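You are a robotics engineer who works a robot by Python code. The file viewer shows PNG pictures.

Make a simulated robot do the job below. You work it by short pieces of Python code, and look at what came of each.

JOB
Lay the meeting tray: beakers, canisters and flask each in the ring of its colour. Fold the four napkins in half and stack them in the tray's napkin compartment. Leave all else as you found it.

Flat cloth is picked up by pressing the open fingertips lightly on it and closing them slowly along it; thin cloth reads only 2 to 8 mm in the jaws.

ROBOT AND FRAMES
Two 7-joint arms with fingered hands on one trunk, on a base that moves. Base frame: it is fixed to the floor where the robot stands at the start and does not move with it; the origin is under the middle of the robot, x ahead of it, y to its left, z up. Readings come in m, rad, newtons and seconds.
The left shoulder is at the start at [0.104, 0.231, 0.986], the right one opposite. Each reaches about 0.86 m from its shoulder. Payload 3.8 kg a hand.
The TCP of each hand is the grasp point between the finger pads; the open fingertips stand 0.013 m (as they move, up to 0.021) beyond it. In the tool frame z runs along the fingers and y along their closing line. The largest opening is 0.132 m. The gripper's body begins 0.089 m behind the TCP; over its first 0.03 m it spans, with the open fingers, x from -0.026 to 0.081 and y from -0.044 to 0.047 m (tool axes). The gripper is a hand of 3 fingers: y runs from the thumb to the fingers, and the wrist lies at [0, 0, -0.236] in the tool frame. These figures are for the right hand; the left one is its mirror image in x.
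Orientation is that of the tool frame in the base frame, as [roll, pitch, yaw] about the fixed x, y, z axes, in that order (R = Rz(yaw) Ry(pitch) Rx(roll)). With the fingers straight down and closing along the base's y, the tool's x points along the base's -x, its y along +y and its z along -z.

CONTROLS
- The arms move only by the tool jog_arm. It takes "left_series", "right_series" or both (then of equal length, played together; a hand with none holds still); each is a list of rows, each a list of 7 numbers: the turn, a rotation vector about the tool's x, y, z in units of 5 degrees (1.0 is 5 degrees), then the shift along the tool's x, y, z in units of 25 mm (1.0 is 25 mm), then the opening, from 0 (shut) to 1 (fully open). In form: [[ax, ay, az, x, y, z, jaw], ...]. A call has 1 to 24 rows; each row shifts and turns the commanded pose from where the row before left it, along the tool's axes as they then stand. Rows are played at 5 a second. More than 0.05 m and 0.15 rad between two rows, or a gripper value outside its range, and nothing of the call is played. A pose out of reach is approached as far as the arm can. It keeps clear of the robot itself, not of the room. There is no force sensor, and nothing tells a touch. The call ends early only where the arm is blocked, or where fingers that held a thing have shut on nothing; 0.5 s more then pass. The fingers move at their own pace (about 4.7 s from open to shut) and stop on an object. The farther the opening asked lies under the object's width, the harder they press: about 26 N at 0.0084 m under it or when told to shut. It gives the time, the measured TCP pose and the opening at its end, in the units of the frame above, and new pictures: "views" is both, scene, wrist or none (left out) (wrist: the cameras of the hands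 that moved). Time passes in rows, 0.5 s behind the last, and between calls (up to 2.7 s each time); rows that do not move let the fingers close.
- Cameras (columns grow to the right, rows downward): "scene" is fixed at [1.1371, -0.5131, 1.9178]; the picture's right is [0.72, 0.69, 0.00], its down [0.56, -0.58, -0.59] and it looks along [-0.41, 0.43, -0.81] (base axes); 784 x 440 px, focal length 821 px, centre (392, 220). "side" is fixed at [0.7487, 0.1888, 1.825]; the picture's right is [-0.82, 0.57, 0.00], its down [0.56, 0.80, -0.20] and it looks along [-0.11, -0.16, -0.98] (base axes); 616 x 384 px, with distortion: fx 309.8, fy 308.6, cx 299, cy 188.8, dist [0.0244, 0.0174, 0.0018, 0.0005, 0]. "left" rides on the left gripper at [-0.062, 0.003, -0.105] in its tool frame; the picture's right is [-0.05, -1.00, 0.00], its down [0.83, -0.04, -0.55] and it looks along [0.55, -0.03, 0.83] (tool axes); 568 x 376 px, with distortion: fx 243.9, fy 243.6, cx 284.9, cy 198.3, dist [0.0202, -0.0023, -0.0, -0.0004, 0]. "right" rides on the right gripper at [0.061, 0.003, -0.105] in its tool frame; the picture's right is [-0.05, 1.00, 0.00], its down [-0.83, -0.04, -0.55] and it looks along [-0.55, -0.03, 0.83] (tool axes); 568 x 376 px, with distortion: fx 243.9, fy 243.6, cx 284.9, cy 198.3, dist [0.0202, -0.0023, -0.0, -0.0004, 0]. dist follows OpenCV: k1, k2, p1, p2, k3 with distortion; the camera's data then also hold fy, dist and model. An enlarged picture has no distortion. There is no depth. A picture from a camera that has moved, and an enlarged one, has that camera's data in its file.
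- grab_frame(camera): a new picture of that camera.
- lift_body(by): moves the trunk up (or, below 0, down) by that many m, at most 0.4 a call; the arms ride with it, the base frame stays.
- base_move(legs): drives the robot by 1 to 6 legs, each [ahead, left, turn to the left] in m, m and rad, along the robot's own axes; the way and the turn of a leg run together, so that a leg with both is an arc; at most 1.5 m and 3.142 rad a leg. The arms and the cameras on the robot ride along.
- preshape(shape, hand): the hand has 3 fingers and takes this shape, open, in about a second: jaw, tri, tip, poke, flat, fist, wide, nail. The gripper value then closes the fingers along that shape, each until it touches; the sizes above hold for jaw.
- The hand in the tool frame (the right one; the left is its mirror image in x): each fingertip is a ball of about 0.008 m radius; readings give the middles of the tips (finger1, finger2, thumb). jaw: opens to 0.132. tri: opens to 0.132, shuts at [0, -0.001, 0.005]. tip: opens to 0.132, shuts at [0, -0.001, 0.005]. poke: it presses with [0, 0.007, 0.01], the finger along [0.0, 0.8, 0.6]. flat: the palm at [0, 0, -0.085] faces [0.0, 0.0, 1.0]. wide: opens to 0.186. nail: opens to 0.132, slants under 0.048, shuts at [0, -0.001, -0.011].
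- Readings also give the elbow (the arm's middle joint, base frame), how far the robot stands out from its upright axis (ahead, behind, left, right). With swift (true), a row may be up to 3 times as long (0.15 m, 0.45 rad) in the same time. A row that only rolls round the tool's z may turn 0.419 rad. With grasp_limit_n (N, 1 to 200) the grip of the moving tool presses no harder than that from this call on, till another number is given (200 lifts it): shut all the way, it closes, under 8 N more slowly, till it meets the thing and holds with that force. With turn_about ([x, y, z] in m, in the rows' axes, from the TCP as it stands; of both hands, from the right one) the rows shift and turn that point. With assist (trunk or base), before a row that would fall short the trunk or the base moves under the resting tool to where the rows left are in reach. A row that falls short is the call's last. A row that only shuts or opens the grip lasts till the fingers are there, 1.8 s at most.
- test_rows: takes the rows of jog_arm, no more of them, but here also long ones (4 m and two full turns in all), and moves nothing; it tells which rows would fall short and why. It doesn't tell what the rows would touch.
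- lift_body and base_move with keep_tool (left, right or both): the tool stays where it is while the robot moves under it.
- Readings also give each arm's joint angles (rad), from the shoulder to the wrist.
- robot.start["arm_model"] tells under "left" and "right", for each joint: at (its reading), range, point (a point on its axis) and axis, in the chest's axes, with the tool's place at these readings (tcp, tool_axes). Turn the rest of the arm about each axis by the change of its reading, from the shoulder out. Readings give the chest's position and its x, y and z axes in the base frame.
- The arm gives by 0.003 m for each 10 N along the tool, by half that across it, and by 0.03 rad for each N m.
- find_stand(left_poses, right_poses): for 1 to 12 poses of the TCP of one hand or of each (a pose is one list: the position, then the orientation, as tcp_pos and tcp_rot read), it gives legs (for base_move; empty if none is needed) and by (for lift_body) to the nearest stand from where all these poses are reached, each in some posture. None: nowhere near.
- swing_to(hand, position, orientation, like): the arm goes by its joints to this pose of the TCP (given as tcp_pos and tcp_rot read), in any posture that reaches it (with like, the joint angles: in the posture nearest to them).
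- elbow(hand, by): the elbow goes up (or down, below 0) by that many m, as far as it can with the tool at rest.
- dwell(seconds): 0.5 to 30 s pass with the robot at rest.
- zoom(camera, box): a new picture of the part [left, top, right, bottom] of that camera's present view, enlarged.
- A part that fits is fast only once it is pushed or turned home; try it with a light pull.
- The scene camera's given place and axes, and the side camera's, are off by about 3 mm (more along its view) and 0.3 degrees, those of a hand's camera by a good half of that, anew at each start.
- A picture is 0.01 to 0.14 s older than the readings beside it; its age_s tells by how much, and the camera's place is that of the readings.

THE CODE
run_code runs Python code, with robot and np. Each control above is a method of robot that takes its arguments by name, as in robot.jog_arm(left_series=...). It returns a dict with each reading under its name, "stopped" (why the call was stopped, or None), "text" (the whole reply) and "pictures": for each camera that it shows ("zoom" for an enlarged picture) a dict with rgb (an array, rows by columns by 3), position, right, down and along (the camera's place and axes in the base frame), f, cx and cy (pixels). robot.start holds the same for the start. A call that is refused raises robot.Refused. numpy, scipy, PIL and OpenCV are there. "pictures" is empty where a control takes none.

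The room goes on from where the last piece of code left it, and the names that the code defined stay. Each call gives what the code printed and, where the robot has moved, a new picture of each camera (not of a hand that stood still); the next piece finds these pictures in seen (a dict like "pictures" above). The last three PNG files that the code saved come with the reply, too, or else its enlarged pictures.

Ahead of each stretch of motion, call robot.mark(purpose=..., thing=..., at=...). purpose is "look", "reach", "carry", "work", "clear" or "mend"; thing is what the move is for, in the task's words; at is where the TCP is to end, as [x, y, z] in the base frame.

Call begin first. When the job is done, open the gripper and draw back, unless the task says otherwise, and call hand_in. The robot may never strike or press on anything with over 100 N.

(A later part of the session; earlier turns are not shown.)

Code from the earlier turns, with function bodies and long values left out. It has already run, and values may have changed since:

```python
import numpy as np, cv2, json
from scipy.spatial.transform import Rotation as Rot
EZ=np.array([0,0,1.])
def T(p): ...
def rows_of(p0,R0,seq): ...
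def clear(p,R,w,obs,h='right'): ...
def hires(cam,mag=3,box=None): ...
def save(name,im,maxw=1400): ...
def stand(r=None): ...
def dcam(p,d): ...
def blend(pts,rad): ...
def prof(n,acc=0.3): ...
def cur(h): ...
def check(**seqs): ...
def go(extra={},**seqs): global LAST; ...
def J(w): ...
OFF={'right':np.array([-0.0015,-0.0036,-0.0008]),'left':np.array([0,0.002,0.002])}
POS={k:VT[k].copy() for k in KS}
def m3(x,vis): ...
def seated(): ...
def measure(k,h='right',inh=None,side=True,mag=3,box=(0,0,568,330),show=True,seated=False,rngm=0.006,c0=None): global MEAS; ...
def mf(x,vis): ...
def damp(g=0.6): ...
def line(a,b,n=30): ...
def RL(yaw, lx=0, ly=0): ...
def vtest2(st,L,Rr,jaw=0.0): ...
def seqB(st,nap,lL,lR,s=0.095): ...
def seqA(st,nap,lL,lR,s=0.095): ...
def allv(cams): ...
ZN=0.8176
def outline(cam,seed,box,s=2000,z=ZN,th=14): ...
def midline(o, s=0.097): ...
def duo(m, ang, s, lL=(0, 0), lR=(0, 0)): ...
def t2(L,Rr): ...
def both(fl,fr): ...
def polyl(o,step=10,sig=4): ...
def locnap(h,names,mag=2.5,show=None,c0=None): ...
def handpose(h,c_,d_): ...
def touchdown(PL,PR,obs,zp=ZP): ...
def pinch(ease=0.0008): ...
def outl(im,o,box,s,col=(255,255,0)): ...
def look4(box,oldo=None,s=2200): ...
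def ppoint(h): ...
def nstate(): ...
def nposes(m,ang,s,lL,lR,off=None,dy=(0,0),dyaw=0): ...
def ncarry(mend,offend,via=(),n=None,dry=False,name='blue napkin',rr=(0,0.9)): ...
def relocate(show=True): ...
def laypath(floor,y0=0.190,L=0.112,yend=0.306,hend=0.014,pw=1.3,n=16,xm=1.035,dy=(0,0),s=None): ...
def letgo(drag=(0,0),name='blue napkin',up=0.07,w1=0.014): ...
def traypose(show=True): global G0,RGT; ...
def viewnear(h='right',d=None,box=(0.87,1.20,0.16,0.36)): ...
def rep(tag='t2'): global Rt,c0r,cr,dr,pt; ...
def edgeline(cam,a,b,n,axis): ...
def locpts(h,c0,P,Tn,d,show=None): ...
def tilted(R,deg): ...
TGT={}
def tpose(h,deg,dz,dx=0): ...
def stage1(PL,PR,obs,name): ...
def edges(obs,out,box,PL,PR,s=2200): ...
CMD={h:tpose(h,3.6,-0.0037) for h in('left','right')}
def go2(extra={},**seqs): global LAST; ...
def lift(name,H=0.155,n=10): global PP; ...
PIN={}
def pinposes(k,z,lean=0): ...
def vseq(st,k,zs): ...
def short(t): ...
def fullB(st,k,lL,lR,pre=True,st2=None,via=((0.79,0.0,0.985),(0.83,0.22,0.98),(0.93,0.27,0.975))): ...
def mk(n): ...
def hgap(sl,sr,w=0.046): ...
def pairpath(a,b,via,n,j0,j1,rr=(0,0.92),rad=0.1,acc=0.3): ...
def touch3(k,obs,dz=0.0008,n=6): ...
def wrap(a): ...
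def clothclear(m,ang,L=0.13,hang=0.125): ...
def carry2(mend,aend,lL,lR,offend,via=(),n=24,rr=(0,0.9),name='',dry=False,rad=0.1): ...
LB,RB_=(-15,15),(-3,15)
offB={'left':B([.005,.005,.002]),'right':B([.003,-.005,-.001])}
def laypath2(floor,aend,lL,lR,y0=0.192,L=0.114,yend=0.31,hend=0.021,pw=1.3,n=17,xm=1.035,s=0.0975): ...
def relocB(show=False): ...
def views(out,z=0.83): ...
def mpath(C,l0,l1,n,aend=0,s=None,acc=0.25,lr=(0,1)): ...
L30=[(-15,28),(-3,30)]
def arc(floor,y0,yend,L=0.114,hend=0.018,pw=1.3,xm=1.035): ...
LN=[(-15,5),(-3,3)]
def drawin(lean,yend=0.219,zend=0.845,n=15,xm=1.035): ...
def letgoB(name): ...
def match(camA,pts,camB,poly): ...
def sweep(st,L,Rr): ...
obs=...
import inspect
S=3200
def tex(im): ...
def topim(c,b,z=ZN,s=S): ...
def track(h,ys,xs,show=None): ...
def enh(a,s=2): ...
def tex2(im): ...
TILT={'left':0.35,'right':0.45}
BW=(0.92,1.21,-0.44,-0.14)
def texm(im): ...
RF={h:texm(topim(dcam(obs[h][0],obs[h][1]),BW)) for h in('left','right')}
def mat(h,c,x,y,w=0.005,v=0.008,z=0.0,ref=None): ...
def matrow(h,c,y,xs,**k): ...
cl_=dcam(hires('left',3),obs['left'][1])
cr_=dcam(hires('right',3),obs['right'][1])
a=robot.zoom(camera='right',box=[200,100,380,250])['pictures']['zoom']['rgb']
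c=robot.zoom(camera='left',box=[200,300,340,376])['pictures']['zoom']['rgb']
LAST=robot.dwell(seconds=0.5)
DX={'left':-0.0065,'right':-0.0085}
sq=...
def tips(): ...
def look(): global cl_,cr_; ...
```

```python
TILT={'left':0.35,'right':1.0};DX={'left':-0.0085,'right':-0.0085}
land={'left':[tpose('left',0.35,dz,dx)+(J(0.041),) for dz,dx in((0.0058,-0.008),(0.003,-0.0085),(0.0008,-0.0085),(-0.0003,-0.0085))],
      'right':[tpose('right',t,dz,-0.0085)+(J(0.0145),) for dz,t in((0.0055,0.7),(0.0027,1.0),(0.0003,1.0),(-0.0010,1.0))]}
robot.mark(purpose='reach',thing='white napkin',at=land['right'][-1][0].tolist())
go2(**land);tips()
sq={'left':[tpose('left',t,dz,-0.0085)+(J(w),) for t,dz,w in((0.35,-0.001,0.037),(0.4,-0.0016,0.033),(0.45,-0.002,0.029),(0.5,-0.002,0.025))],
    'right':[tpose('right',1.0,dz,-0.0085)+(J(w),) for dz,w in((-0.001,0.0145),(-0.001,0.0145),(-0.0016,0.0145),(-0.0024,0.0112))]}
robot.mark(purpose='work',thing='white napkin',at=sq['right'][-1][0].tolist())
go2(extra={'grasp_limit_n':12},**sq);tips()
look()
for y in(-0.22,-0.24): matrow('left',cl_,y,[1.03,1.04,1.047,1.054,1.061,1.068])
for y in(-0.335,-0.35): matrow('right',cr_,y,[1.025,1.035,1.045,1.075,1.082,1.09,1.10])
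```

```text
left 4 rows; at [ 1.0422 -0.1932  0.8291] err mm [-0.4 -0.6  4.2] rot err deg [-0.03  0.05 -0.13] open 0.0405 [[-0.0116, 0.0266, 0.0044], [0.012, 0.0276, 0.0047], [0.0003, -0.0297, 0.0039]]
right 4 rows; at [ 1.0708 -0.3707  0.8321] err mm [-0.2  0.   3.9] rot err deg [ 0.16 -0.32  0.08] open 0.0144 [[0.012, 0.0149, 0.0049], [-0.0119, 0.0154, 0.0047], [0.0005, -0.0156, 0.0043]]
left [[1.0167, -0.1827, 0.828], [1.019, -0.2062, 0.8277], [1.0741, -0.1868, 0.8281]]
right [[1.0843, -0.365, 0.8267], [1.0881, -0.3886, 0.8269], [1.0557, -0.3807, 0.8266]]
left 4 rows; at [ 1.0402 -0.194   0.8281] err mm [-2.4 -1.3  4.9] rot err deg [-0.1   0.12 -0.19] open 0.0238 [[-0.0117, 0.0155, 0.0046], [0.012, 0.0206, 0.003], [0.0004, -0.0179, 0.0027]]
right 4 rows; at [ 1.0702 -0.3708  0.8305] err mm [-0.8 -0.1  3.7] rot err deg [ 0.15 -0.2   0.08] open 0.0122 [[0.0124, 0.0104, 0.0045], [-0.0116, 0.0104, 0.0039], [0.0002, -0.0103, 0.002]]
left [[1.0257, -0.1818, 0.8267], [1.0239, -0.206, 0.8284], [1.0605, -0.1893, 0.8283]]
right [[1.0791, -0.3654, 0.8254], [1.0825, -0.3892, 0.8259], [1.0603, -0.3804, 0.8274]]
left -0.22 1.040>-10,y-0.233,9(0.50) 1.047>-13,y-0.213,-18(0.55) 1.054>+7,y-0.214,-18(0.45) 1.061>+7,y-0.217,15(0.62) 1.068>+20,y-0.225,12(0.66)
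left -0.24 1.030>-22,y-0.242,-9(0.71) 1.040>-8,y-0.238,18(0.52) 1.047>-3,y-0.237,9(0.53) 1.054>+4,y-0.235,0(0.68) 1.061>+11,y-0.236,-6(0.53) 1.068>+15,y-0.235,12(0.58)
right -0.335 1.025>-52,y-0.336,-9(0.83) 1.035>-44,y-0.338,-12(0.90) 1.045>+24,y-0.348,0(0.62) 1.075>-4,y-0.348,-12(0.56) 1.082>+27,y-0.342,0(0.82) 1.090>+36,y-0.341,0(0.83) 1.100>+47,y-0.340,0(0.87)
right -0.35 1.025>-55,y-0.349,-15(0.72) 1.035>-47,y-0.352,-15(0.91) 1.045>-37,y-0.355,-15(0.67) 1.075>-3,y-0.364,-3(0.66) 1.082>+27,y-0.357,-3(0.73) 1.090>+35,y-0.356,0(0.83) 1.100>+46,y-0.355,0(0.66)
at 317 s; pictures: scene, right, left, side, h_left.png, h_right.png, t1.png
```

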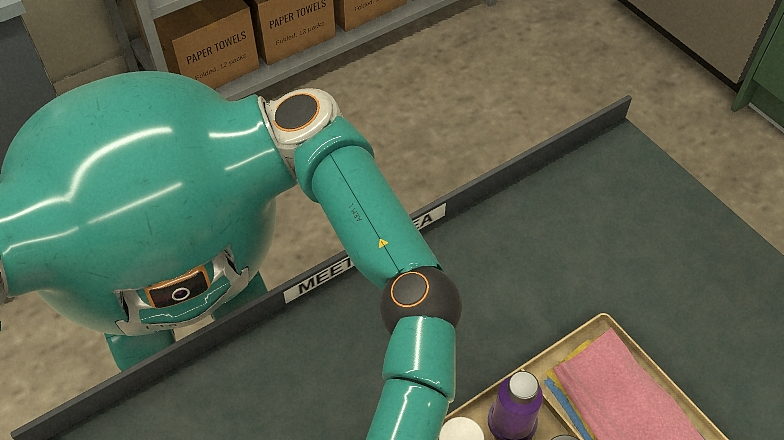

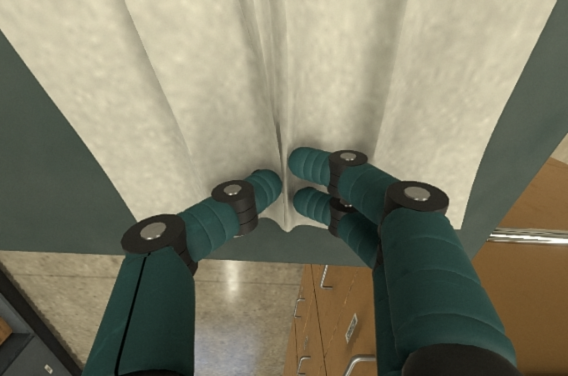

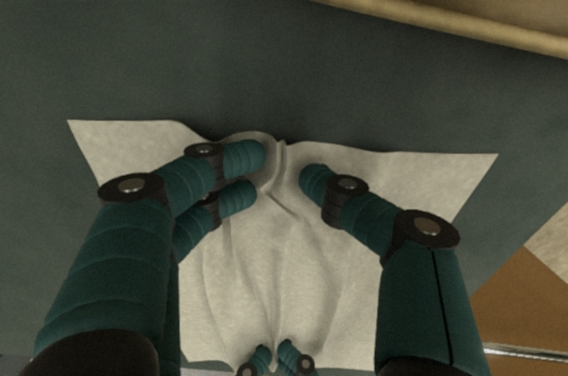

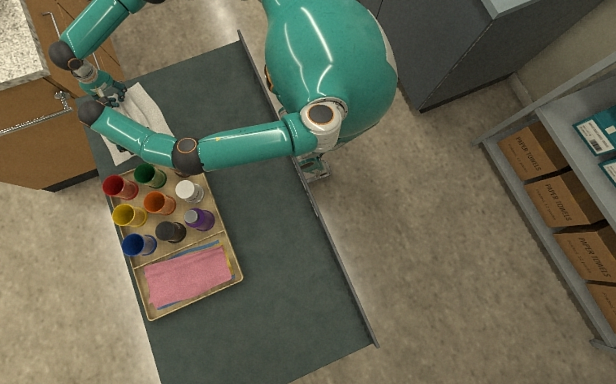

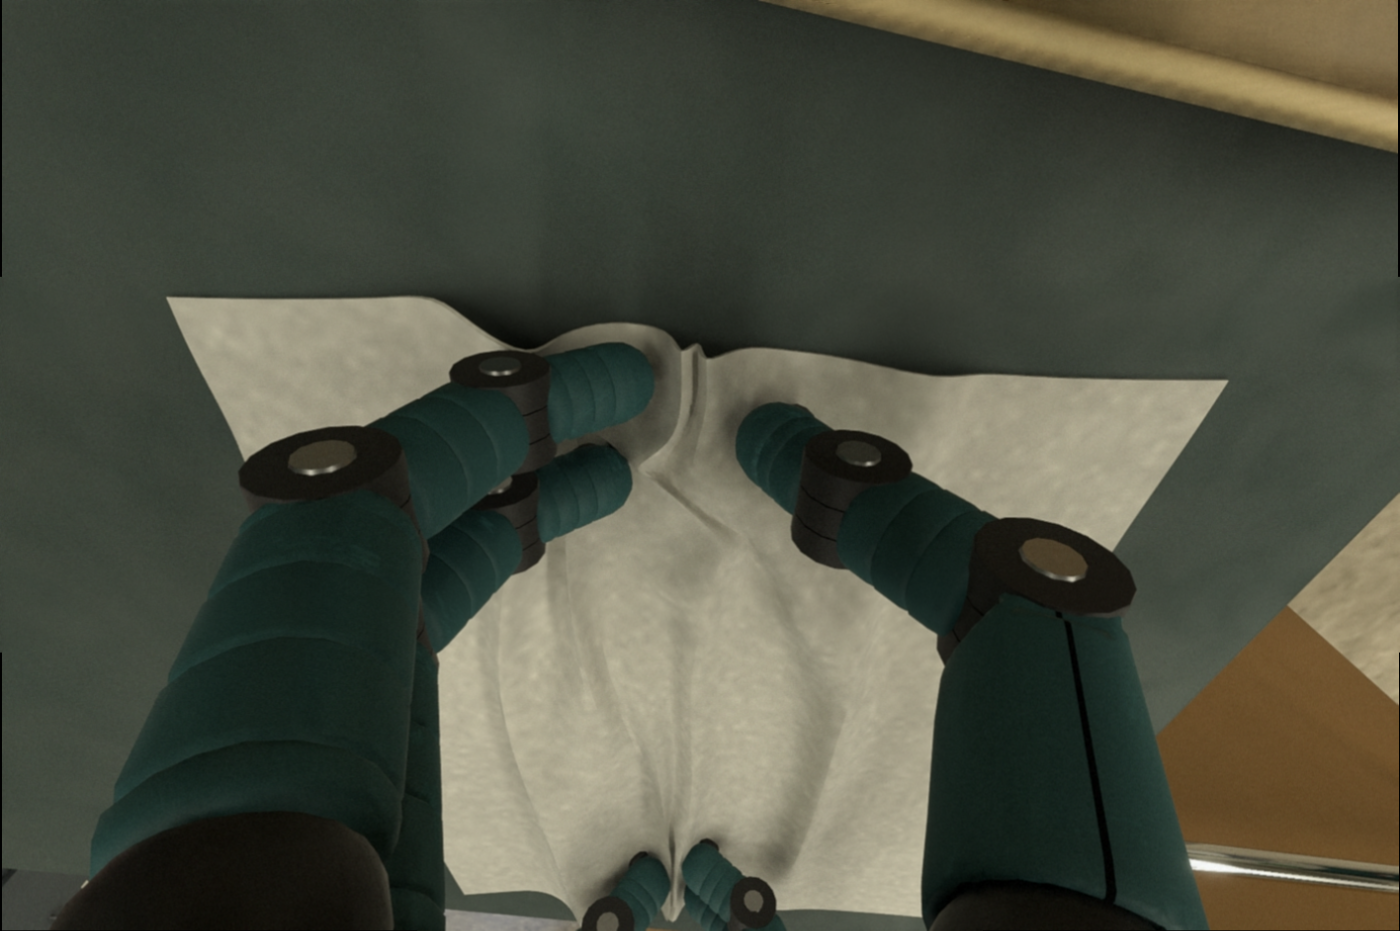

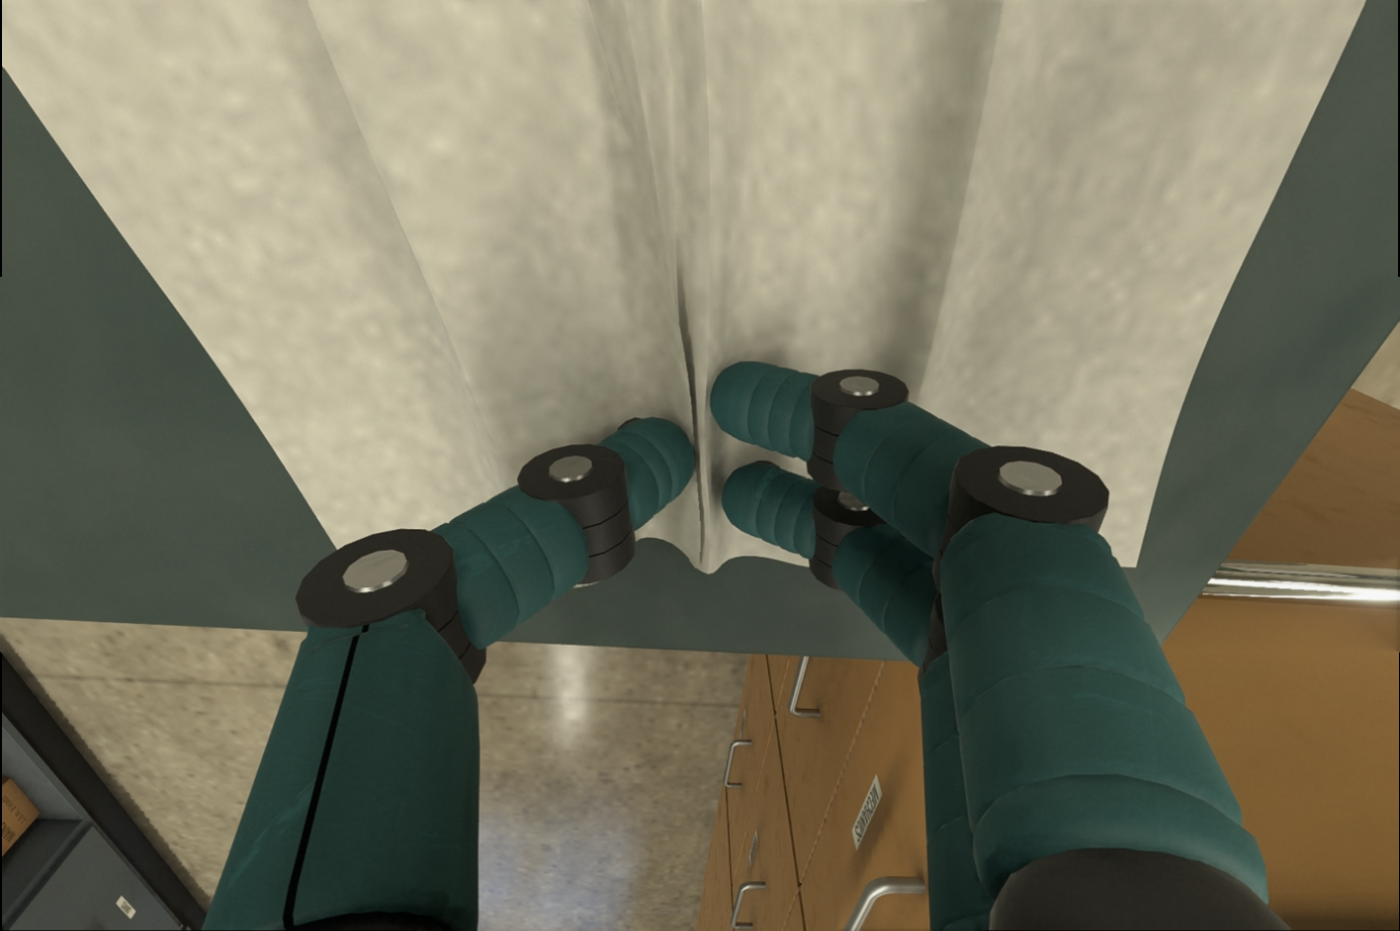

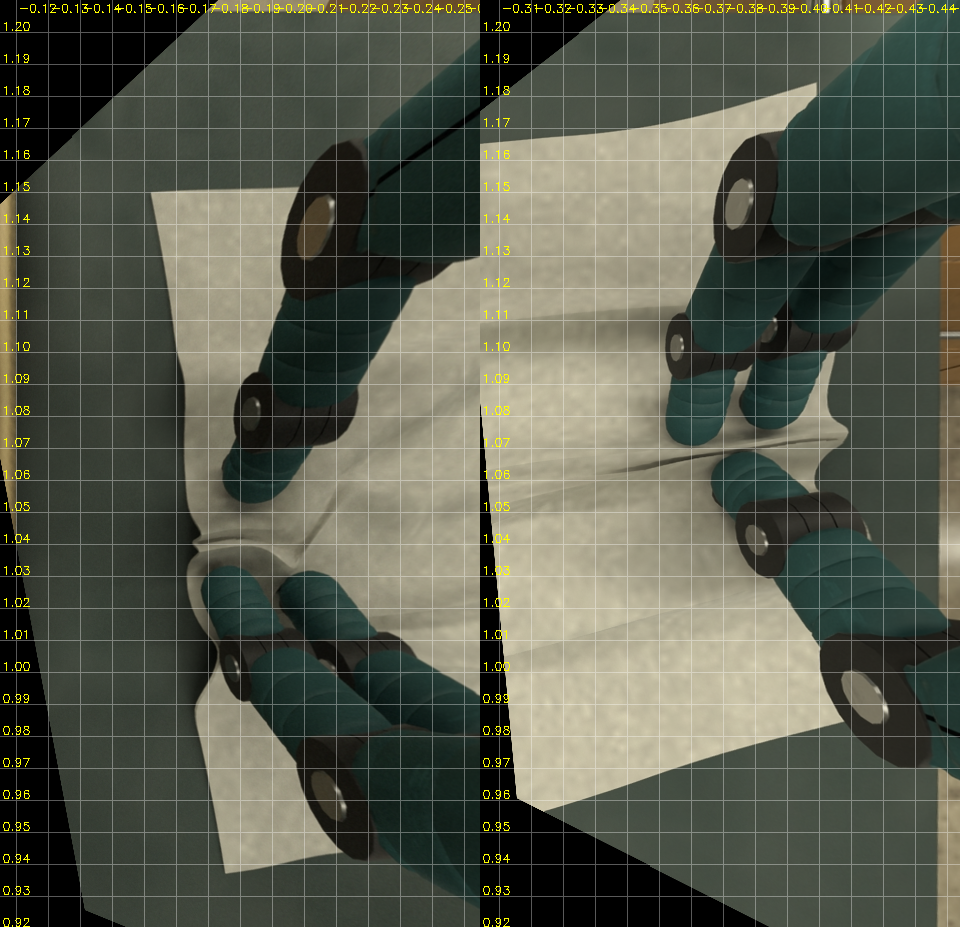

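```python
sq={'left':[tpose('left',t,dz,-0.009)+(J(w),) for t,dz,w in((0.5,-0.002,0.0205),(0.5,-0.002,0.016),(0.5,-0.002,0.0115))],
    'right':[tpose('right',0.8,-0.0026,-0.0085)+(J(0.0112),)]*3}
go2(extra={'grasp_limit_n':12},**sq);tips()
robot.grab_frame(camera='side')
a=robot.zoom(camera='left',box=[205,105,365,235])['pictures']['zoom']['rgb']
b=robot.zoom(camera='right',box=[205,125,365,245])['pictures']['zoom']['rgb']
c=robot.zoom(camera='left',box=[215,300,335,376])['pictures']['zoom']['rgb']
save('t1',enh(a));save('t2',enh(b));save('t3',enh(c))
```

```text
left 3 rows; at [ 1.04   -0.1943  0.827 ] err mm [-2.  -1.7  3.8] rot err deg [-0.09  0.07 -0.19] open 0.0121 [[-0.0124, 0.0074, 0.0027], [0.0113, 0.0111, 0.0031], [0.0004, -0.0066, 0.0011]]
right 3 rows; at [ 1.0705 -0.3708  0.831 ] err mm [-0.5 -0.2  4.4] rot err deg [ 0.15 -0.23 -0.04] open 0.0102 [[0.0124, 0.0104, 0.0045], [-0.0116, 0.0104, 0.0039], [0.0003, -0.0111, 0.0029]]
left [[1.0335, -0.1804, 0.8274], [1.0331, -0.2044, 0.8271], [1.0492, -0.1911, 0.8289]]
right [[1.0795, -0.3654, 0.8259], [1.0828, -0.3892, 0.8264], [1.0598, -0.3804, 0.827]]
at 318 s; pictures: scene, left, side, t1.png, t2.png, t3.png
```

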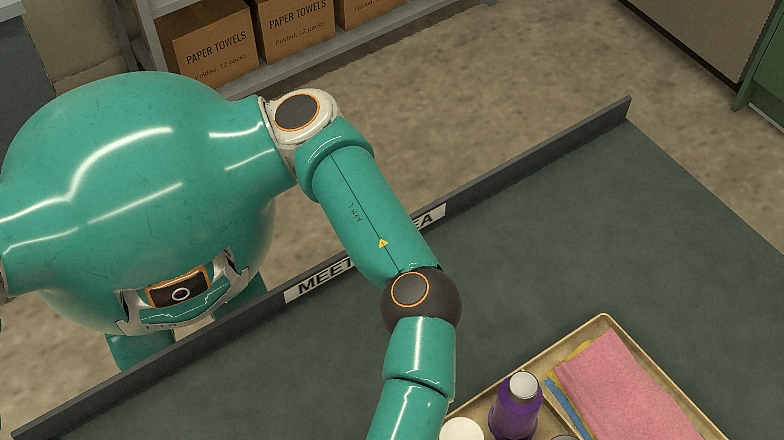

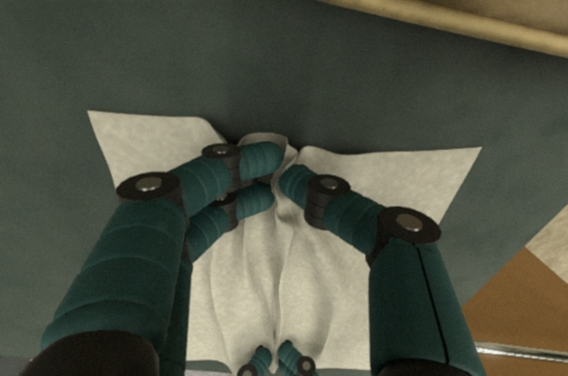

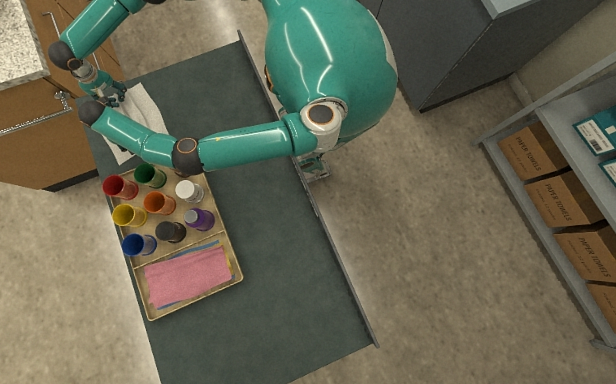

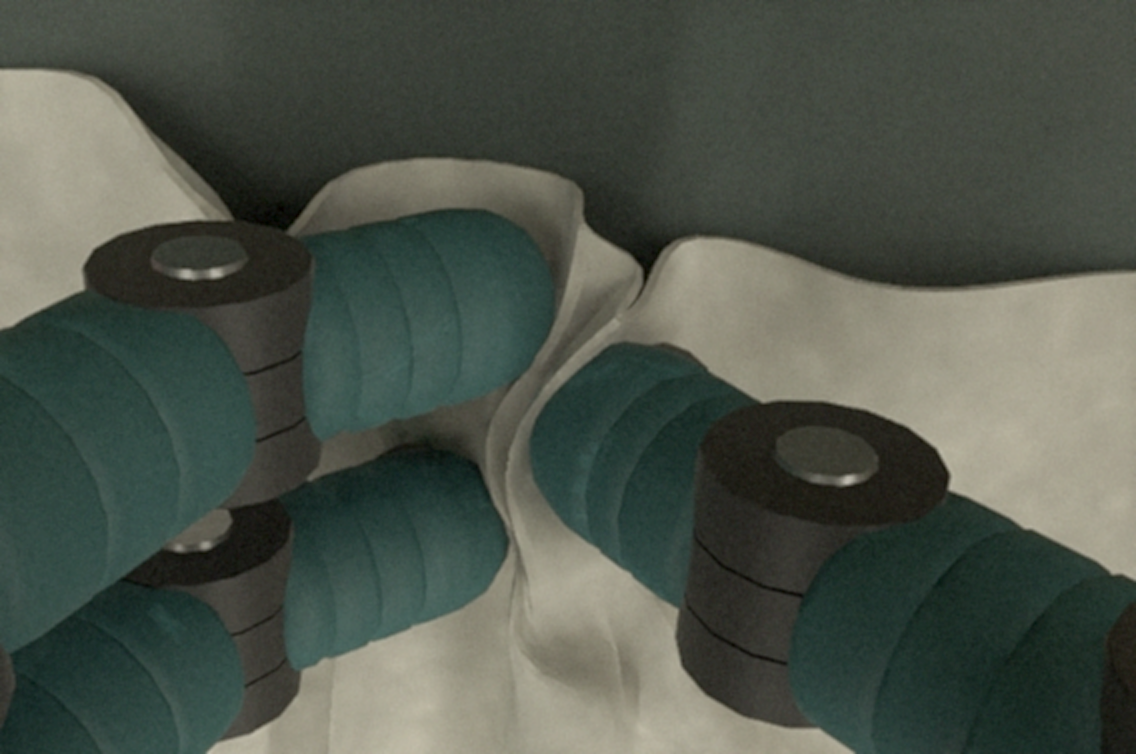

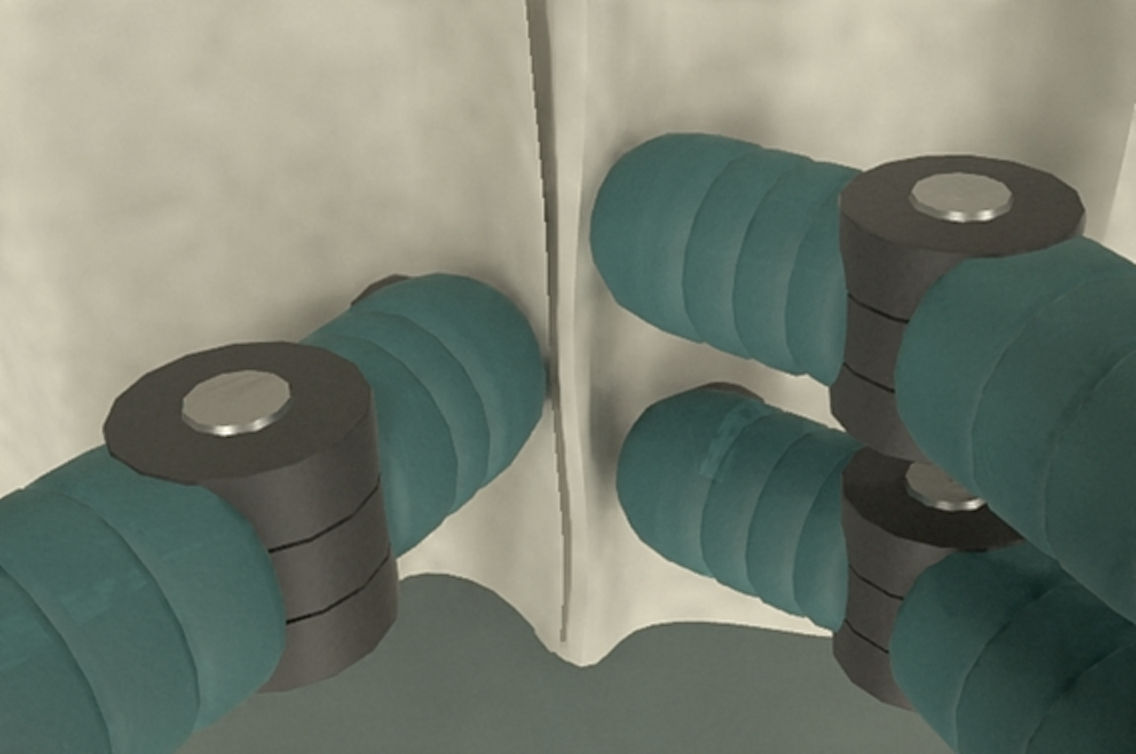

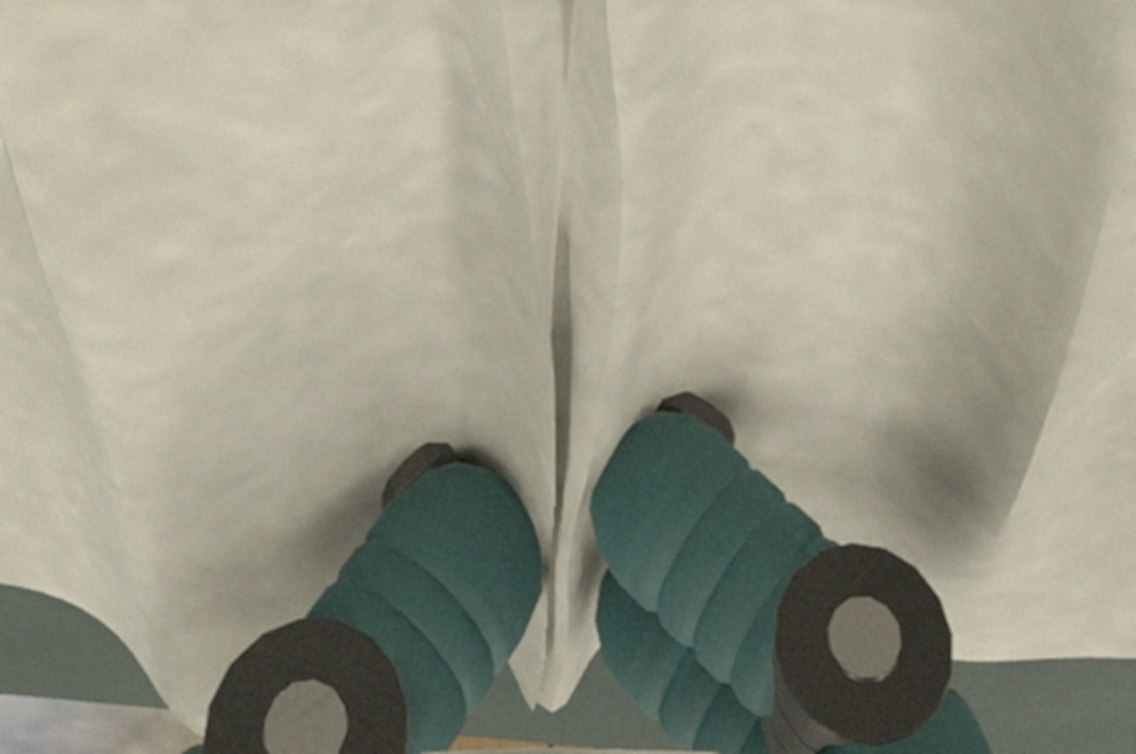

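```python
sq={'left':[tpose('left',0.5,dz,-0.010)+(J(w),) for dz,w in((-0.002,0.007),(-0.0018,0),(-0.0013,0))],
    'right':[tpose('right',0.6,dz,-0.0085)+(J(w),) for dz,w in((-0.0029,0.007),(-0.003,0),(-0.0025,0))]}
robot.mark(purpose='reach',thing='white napkin',at=sq['right'][-1][0].tolist())
go2(extra={'grasp_limit_n':10},**sq);tips()
robot.grab_frame(camera='side')
a=robot.zoom(camera='left',box=[205,105,365,235])['pictures']['zoom']['rgb']
b=robot.zoom(camera='right',box=[205,125,365,245])['pictures']['zoom']['rgb']
save('t1',np.hstack([enh(a,1.5)[:560],enh(b,1.5)[:560]]))
sq={h:[(CMD[h][0]+EZ*z,CMD[h][1],0) for z in(0.005,0.011,0.019,0.028,0.035)] for h in('left','right')}
robot.mark(purpose='work',thing='white napkin',at=sq['right'][-1][0].tolist())
go2(**sq)
save('t2',hires('left',2.5));save('t3',hires('right',2.5))
```

```text
left 3 rows; at [ 1.0395 -0.1944  0.8278] err mm [-1.5 -1.8  3.9] rot err deg [-0.15  0.06 -0.19] open 0.0055 [[-0.0126, 0.007, 0.0042], [0.0115, 0.0084, 0.0036], [-0.0003, -0.0066, 0.0018]]
right 3 rows; at [ 1.072  -0.3703  0.8302] err mm [1.  0.4 3.5] rot err deg [ 0.05 -0.33 -0.04] open 0.0067 [[0.0122, 0.0062, 0.0026], [-0.0116, 0.0099, 0.0026], [-0.0001, -0.0061, 0.0003]]
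left [[1.0334, -0.1802, 0.8267], [1.0353, -0.2043, 0.8274], [1.0486, -0.1906, 0.829]]
right [[1.0768, -0.3657, 0.8268], [1.0838, -0.3888, 0.8269], [1.0663, -0.3796, 0.8289]]
left 5 rows; at [ 1.0407 -0.1939  0.8596] err mm [-0.3 -1.2  0.7] rot err deg [ 0.04 -0.03 -0.07] open 0.0025 [[-0.0126, 0.007, 0.0042], [0.0114, 0.0063, 0.0048], [-0.0003, -0.0066, 0.0018]]
right 5 rows; at [ 1.0717 -0.3711  0.862 ] err mm [ 0.6 -0.4  0.3] rot err deg [-0.01  0.07 -0.04] open 0.0047 [[0.0114, 0.0082, 0.0041], [-0.0121, 0.0082, 0.0044], [0.0002, -0.0058, 0.0018]]
at 321 s; pictures: scene, right, left, side, t1.png, t2.png, t3.png
```

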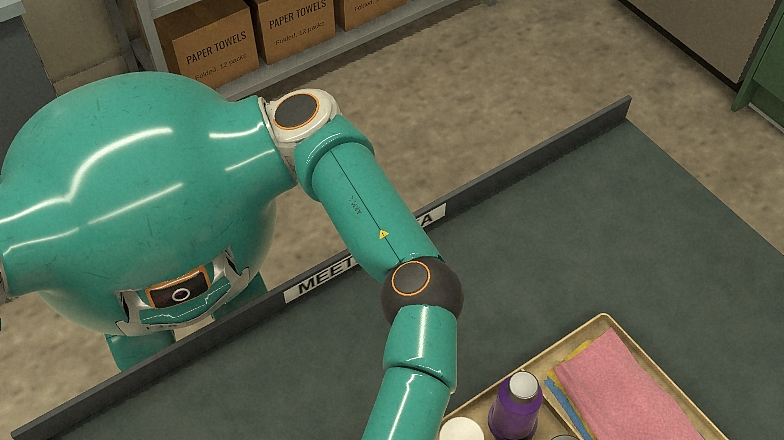

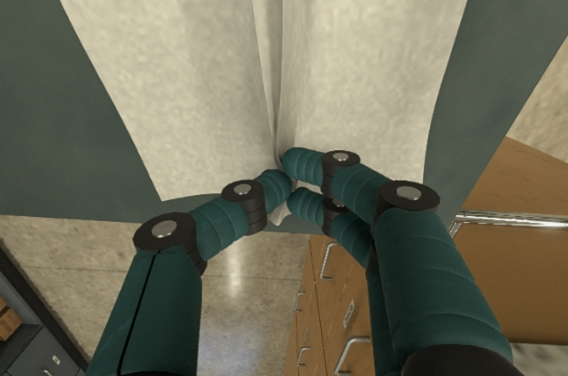

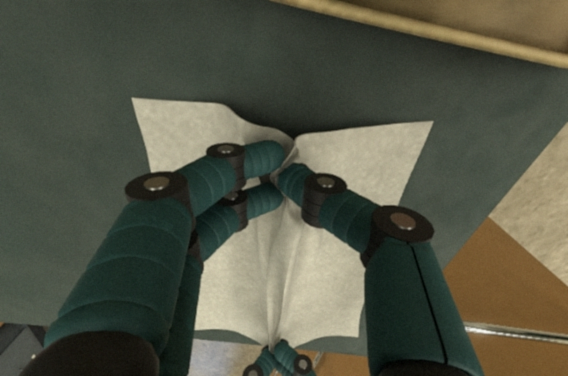

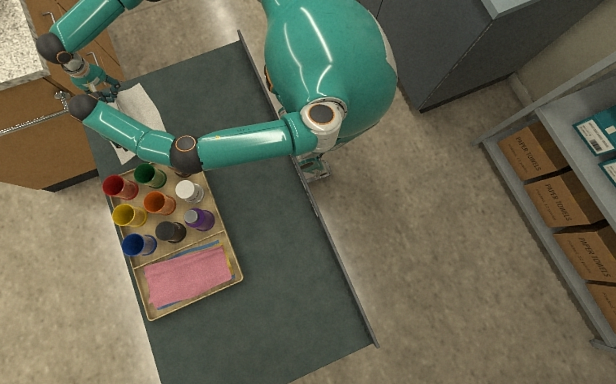

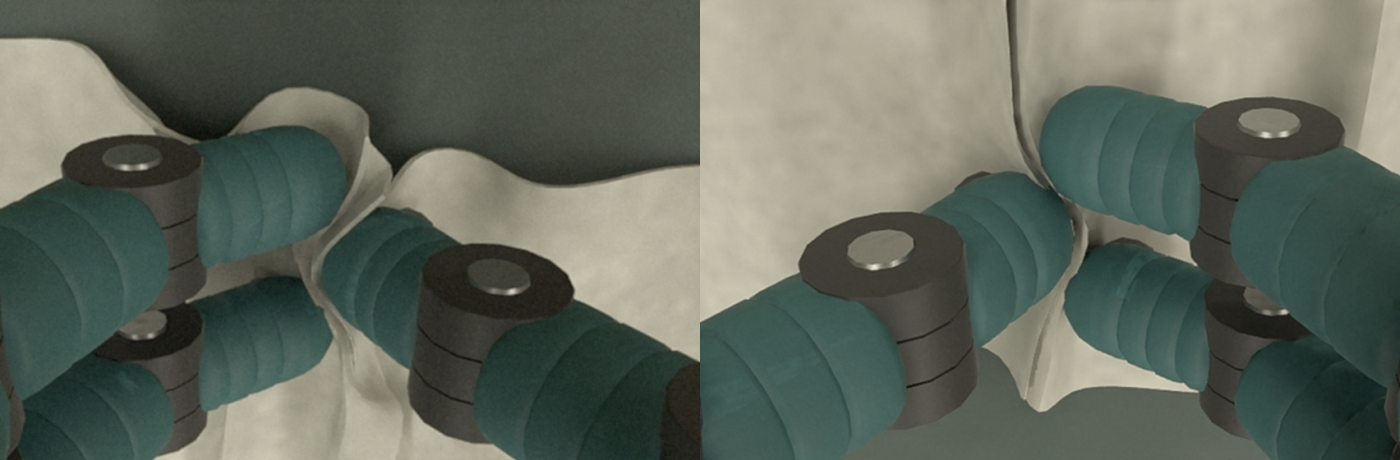

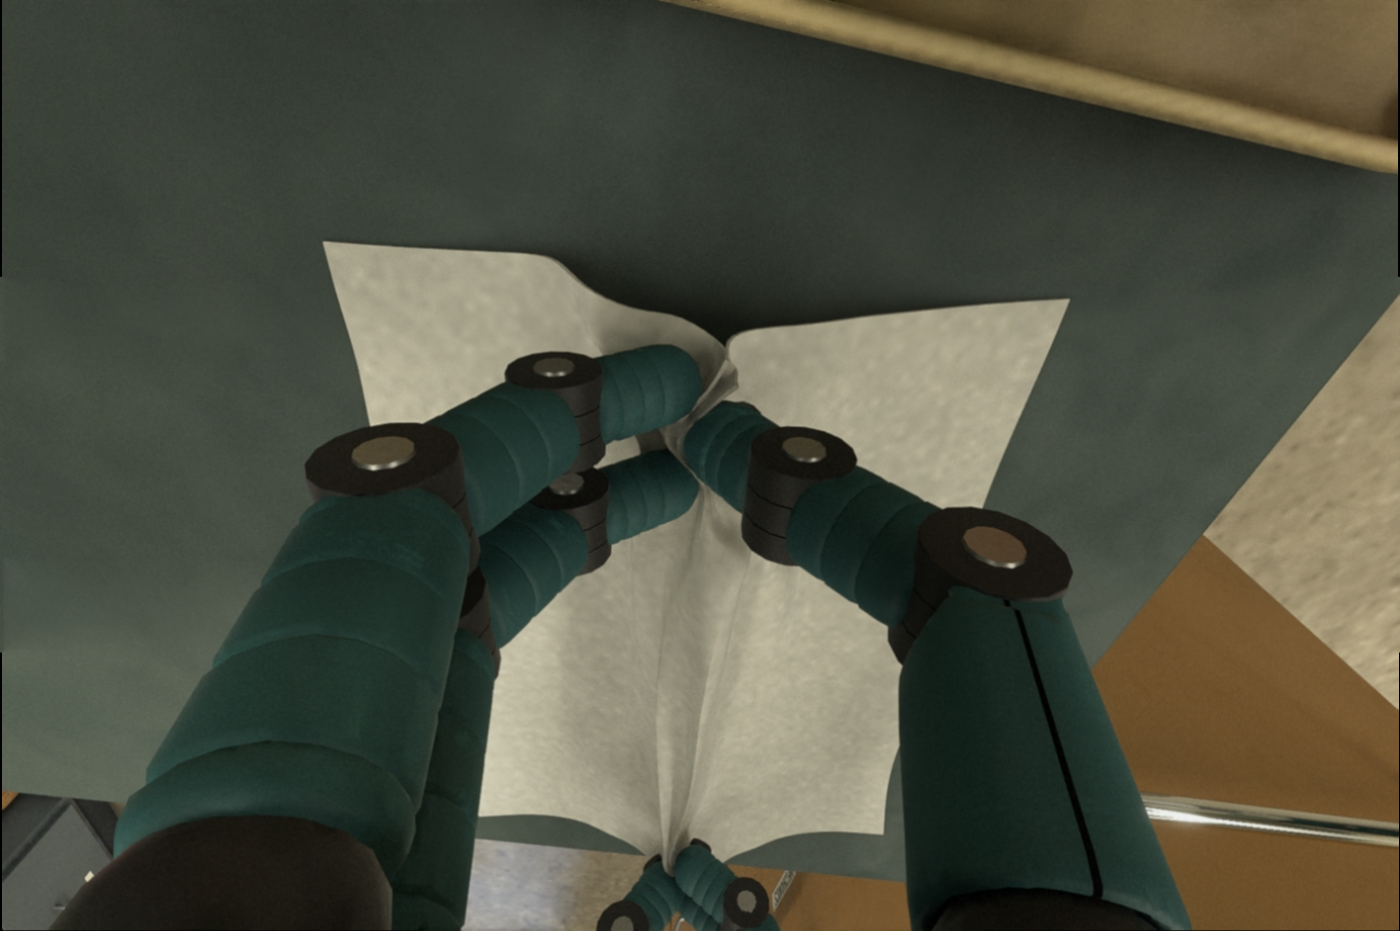

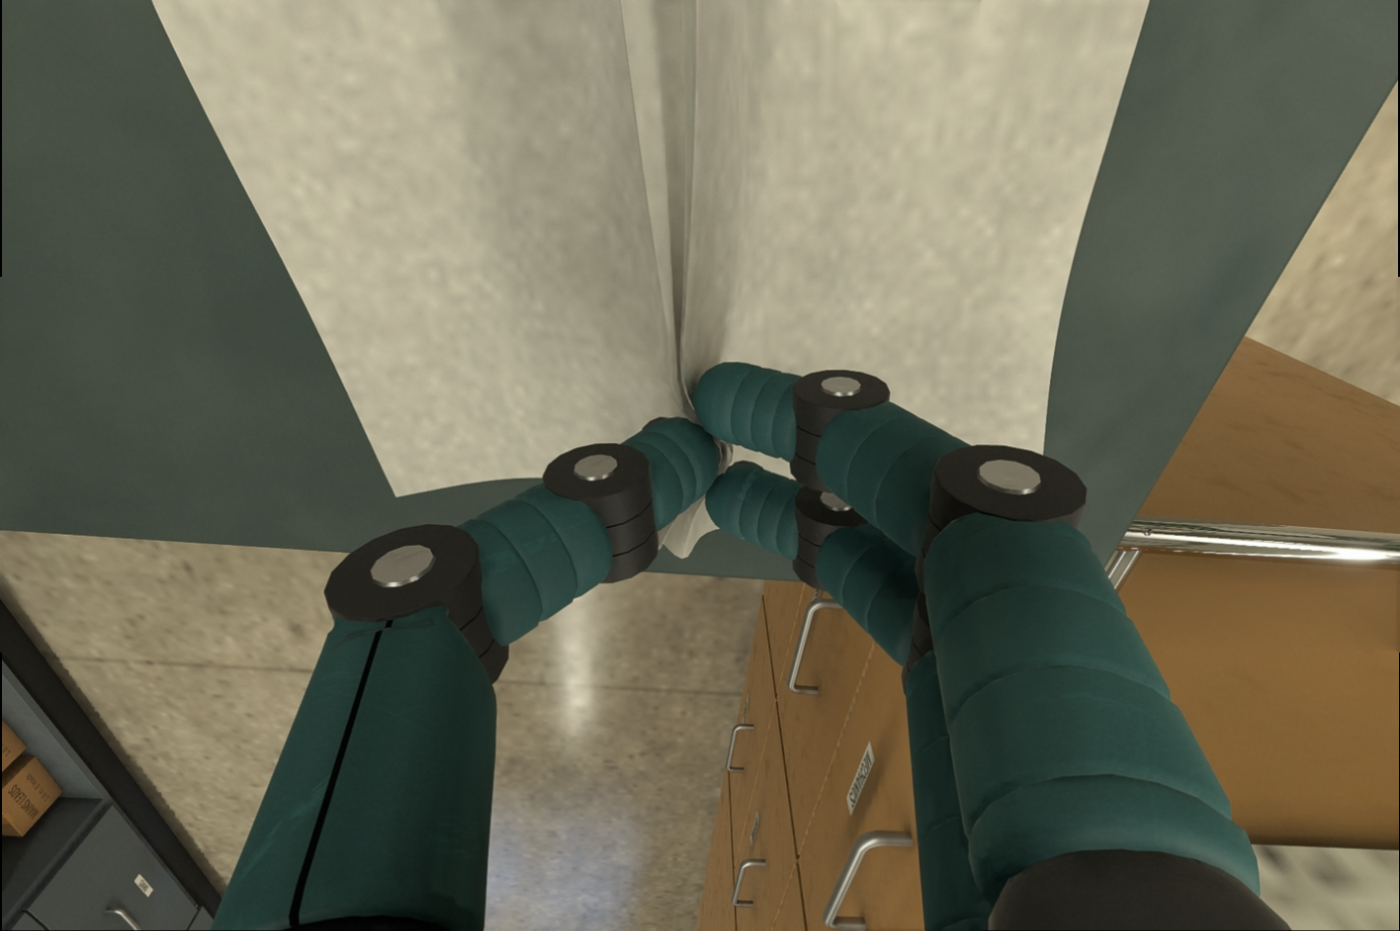

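```python
print(offB,{h:T(offB[h]) for h in offB},LB,RB_,L30,LN,stand(),POS)
PP={h:ppoint(h) for h in('left','right')};print(PP,nstate())
```

```text
{'left': array([0.0059, 0.0039, 0.002 ]), 'right': array([ 0.0019, -0.0055, -0.001 ])} {'left': array([0.005, 0.005, 0.002]), 'right': array([ 0.003, -0.005, -0.001])} (-15, 15) (-3, 15) [(-15, 28), (-3, 30)] [(-15, 5), (-3, 3)] (0.4114, -0.1539, -6.45) {'black': array([1.0364, 0.1301, 0.8218]), 'green': array([ 1.037 , -0.0626,  0.8218]), 'red': array([ 1.1334, -0.0623,  0.8218]), 'brown': array([ 0.9407, -0.0629,  0.8218]), 'white': array([0.9404, 0.0335, 0.8218]), 'blue': array([1.1328, 0.1304, 0.8218]), 'purple': array([0.9401, 0.1298, 0.8218]), 'orange': array([1.0367, 0.0337, 0.8218]), 'yellow': array([1.1331, 0.034 , 0.8218])}
{'left': array([0.   , 0.   , 0.008]), 'right': array([0.    , 0.0012, 0.008 ])} (array([ 1.0582, -0.2852,  0.8539]), np.float64(99.09003332122072), np.float64(0.09520093197062399))
at 321 s; pictures: none, as the robot has not moved
```

```python
def rl(l,deg):
    v=Rot.from_euler('z',deg,degrees=True).apply([np.tan(np.radians(l[0])),np.tan(np.radians(l[1])),0]);return np.degrees(np.arctan(v[:2]))
STF=(0.41,0.215,0.0);s0=stand();dyw=s0[2]-STF[2]
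def upturn(zt,n=24,rr=(0.27,1.0),yf=0.215):
    rel=Rot.from_euler('z',dyw,degrees=True).apply([1.035-STF[0],yf-STF[1],0]);mend=np.array([s0[0]+rel[0],s0[1]+rel[1],zt])
    m0,a0,s=nstate();C=blend([m0,m0+[0,0,0.13],mend],0.07);L=np.r_[0,np.cumsum(np.linalg.norm(np.diff(C,axis=0),axis=1))]
    E={h:Rot.from_matrix(x[1].T@cur(h)[1]).as_rotvec() for h,x in zip(('left','right'),nposes(m0,a0,s,(0,0),(0,0)))}
    sl=[];sr=[];cc=[];lL=rl(LB,dyw);lR=rl(RB_,dyw)
    ts=prof(n,0.22);tl=np.arange(1,n+1)/n
    for t,tt in zip(ts,tl):
        m=np.array([np.interp(t*L[-1],L,C[:,i]) for i in range(3)]);u=np.clip((tt-rr[0])/(rr[1]-rr[0]),0,1);u=0.45*u+0.55*u*u*(3-2*u)
        off={h:OFF[h]*(1-u)+offB[h]*u for h in OFF};an=a0+(dyw-a0)*u
        a,b=nposes(m,an,s,lL*u,lR*u,off);cc.append(clothclear(m,an))
        sl.append((a[0],a[1]@Rot.from_rotvec(E['left']*(1-t)).as_matrix(),0));sr.append((b[0],b[1]@Rot.from_rotvec(E['right']*(1-t)).as_matrix(),0))
    r=np.array(rows_of(*cur('right'),sr)+rows_of(*cur('left'),sl));ms=np.linalg.norm(r[:,3:6],axis=1).max()*0.025;mr=np.radians(np.linalg.norm(r[:,:3],axis=1).max()*5)
    t=check(left=sl,right=sr);cl=min((clear(pp+OFF[h],RR_,0.01,POS,h) for h,sq in(('left',sl),('right',sr)) for pp,RR_,jj in sq),key=lambda x:x[0])
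    print(mend,t[:500],cl,'cloth',round(min(cc),3),'steps',round(ms,3),round(mr,3),'gap',hgap(sl,sr,0.01).min(),'sweep',sweep(STF,sl[-1][:2],sr[-1][:2]))
    ok='every row' in t and cl[0]>0.012 and min(cc)>0.025 and ms<0.049 and mr<0.149
    if ok:
        tail=[]
        for y,z in((0.215,1.03),(0.20,0.965),(0.25,0.915),(0.315,0.855),(0.34,0.93)):
            rel=Rot.from_euler('z',dyw,degrees=True).apply([1.035-STF[0],y-STF[1],0]);tail.append(nposes([s0[0]+rel[0],s0[1]+rel[1],z],dyw,s,lL,lR,offB))
        t2=check(left=sl[1::2]+[x[0]+(0,) for x in tail],right=sr[1::2]+[x[1]+(0,) for x in tail]);print(t2[:500]);ok='every row' in t2
    return sl,sr,ok
sl,sr,ok=upturn(1.088)
print(ok)
```

```text
[ 1.0324 -0.2241  1.088 ] left hand would fall short: row 15, 16, 17, 19, 22 (row 15: the arm is stretched; short by 0.012 m and 0.105 rad; no clear posture reaches the last pose from here; it does with the base 0.1 m ahead and 0.0 to the left; it does with the tool turned by [-0.175, -0.471, 0.14] rad about the base axes; with assist the robot looks for a place from which the rows are in reach) (np.float64(0.05386972728343347), 'green') cloth 0.06 steps 0.021 0.136 gap 0.033 sweep (np.float64(0.13242247934044304), 'purple')
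False
at 321 s; pictures: scene, side
```

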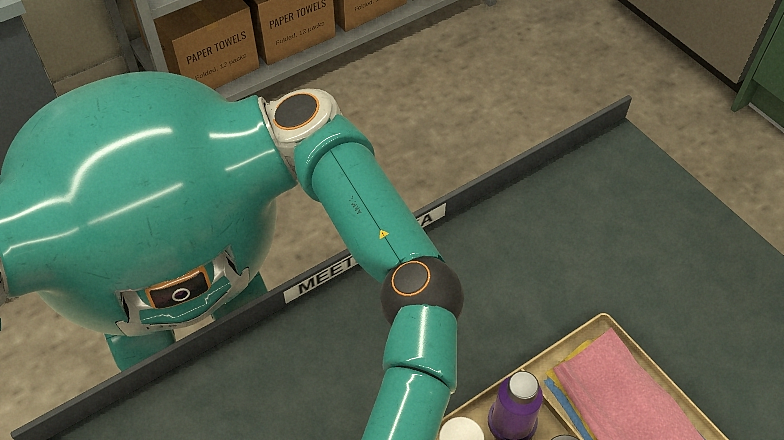

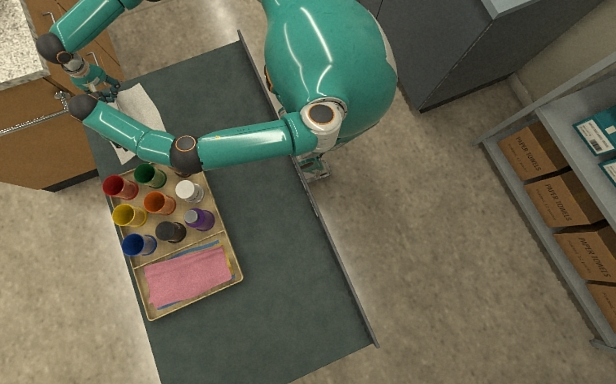

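```python
src=inspect.getsource(upturn).replace('def upturn(zt,','def upturn(zt,xm,').replace('apply([1.035-STF[0],yf-STF[1],0])','apply([xm-STF[0],yf-STF[1],0])').replace('for y,z in((0.215,1.03),(0.20,0.965),(0.25,0.915),(0.315,0.855),(0.34,0.93)):','for x_,y,z in(((xm+1.035)/2,0.22,1.04),(1.025,0.21,0.995),(1.035,0.20,0.965),(1.035,0.25,0.915),(1.035,0.315,0.855),(1.035,0.34,0.93)):').replace('apply([1.035-STF[0],y-STF[1],0])','apply([x_-STF[0],y-STF[1],0])')
exec(src)
for xm in(0.98,0.955,0.93):
    sl,sr,ok=upturn(1.085,xm,yf=0.225);print(xm,ok)
    if ok: break
```

```text
[ 0.9789 -0.208   1.085 ] every row is in reach (np.float64(0.05407759323193377), 'green') cloth 0.059 steps 0.024 0.136 gap 0.033 sweep (np.float64(0.13216313256235065), 'purple')
every row is in reach
0.98 True
at 321 s; pictures: scene, side
```

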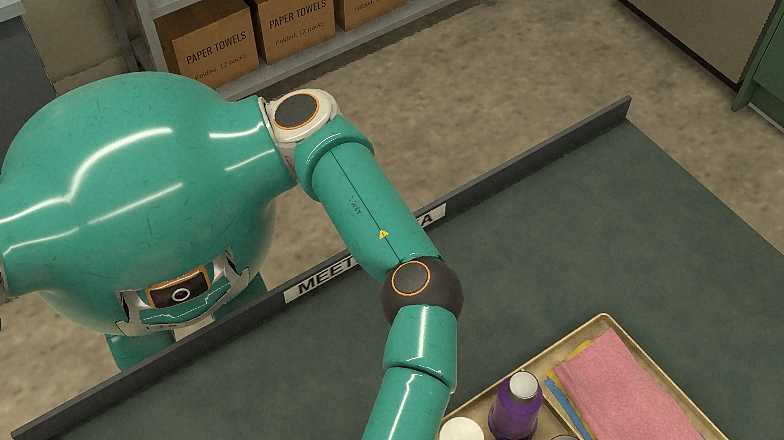

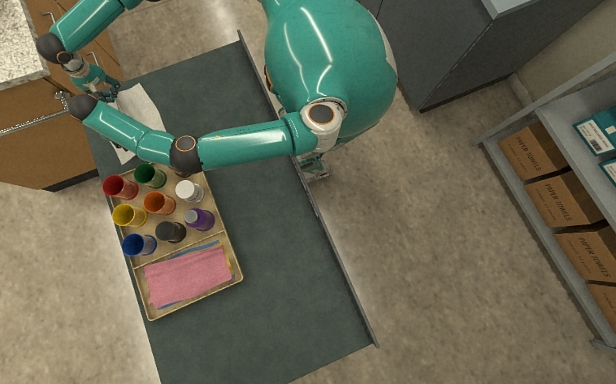

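```python
robot.mark(purpose='work',thing='white napkin',at=sr[-1][0].tolist())
go(left=sl,right=sr);OFF.update({h:offB[h].copy() for h in offB})
print(nstate(),LAST['left_fingertips'],LAST['right_fingertips'])
robot.grab_frame(camera='side')
save('t1',np.hstack([hires('left',1.25)['rgb'][:460],hires('right',1.25)['rgb'][:460]]))
save('t2',hires('side',4,(60,40,260,220)));save('t3',hires('scene',2,(150,240,550,440)))
```

```text
left 24 rows; at [ 1.0666 -0.2202  1.0903] err mm [-0.2  1.3 -0.2] deg 0.33 open 0.0023 q [2.429, 0.668, -1.368, 0.883, -1.279, 1.522, -0.771] elbow [0.82 0.05 1.21]
right 24 rows; at [ 0.8799 -0.1895  1.093 ] err mm [-1.4 -0.4 -0.4] deg 0.25 open 0.0037 q [2.787, 0.545, -1.733, 1.244, 2.215, -1.801, 2.733] elbow [ 0.71 -0.38  1.3 ]
(array([ 0.9781, -0.2075,  1.0847]), np.float64(354.11623756004917), np.float64(0.09568939877970258)) [[-0.0126, 0.007, 0.0042], [0.0114, 0.0063, 0.0048], [-0.0003, -0.0066, 0.0018]] [[0.0114, 0.0082, 0.0041], [-0.0122, 0.0066, 0.0037], [-0.0004, -0.0049, 0.0022]]
at 327 s; pictures: scene, right, left, side, t1.png, t2.png, t3.png
```

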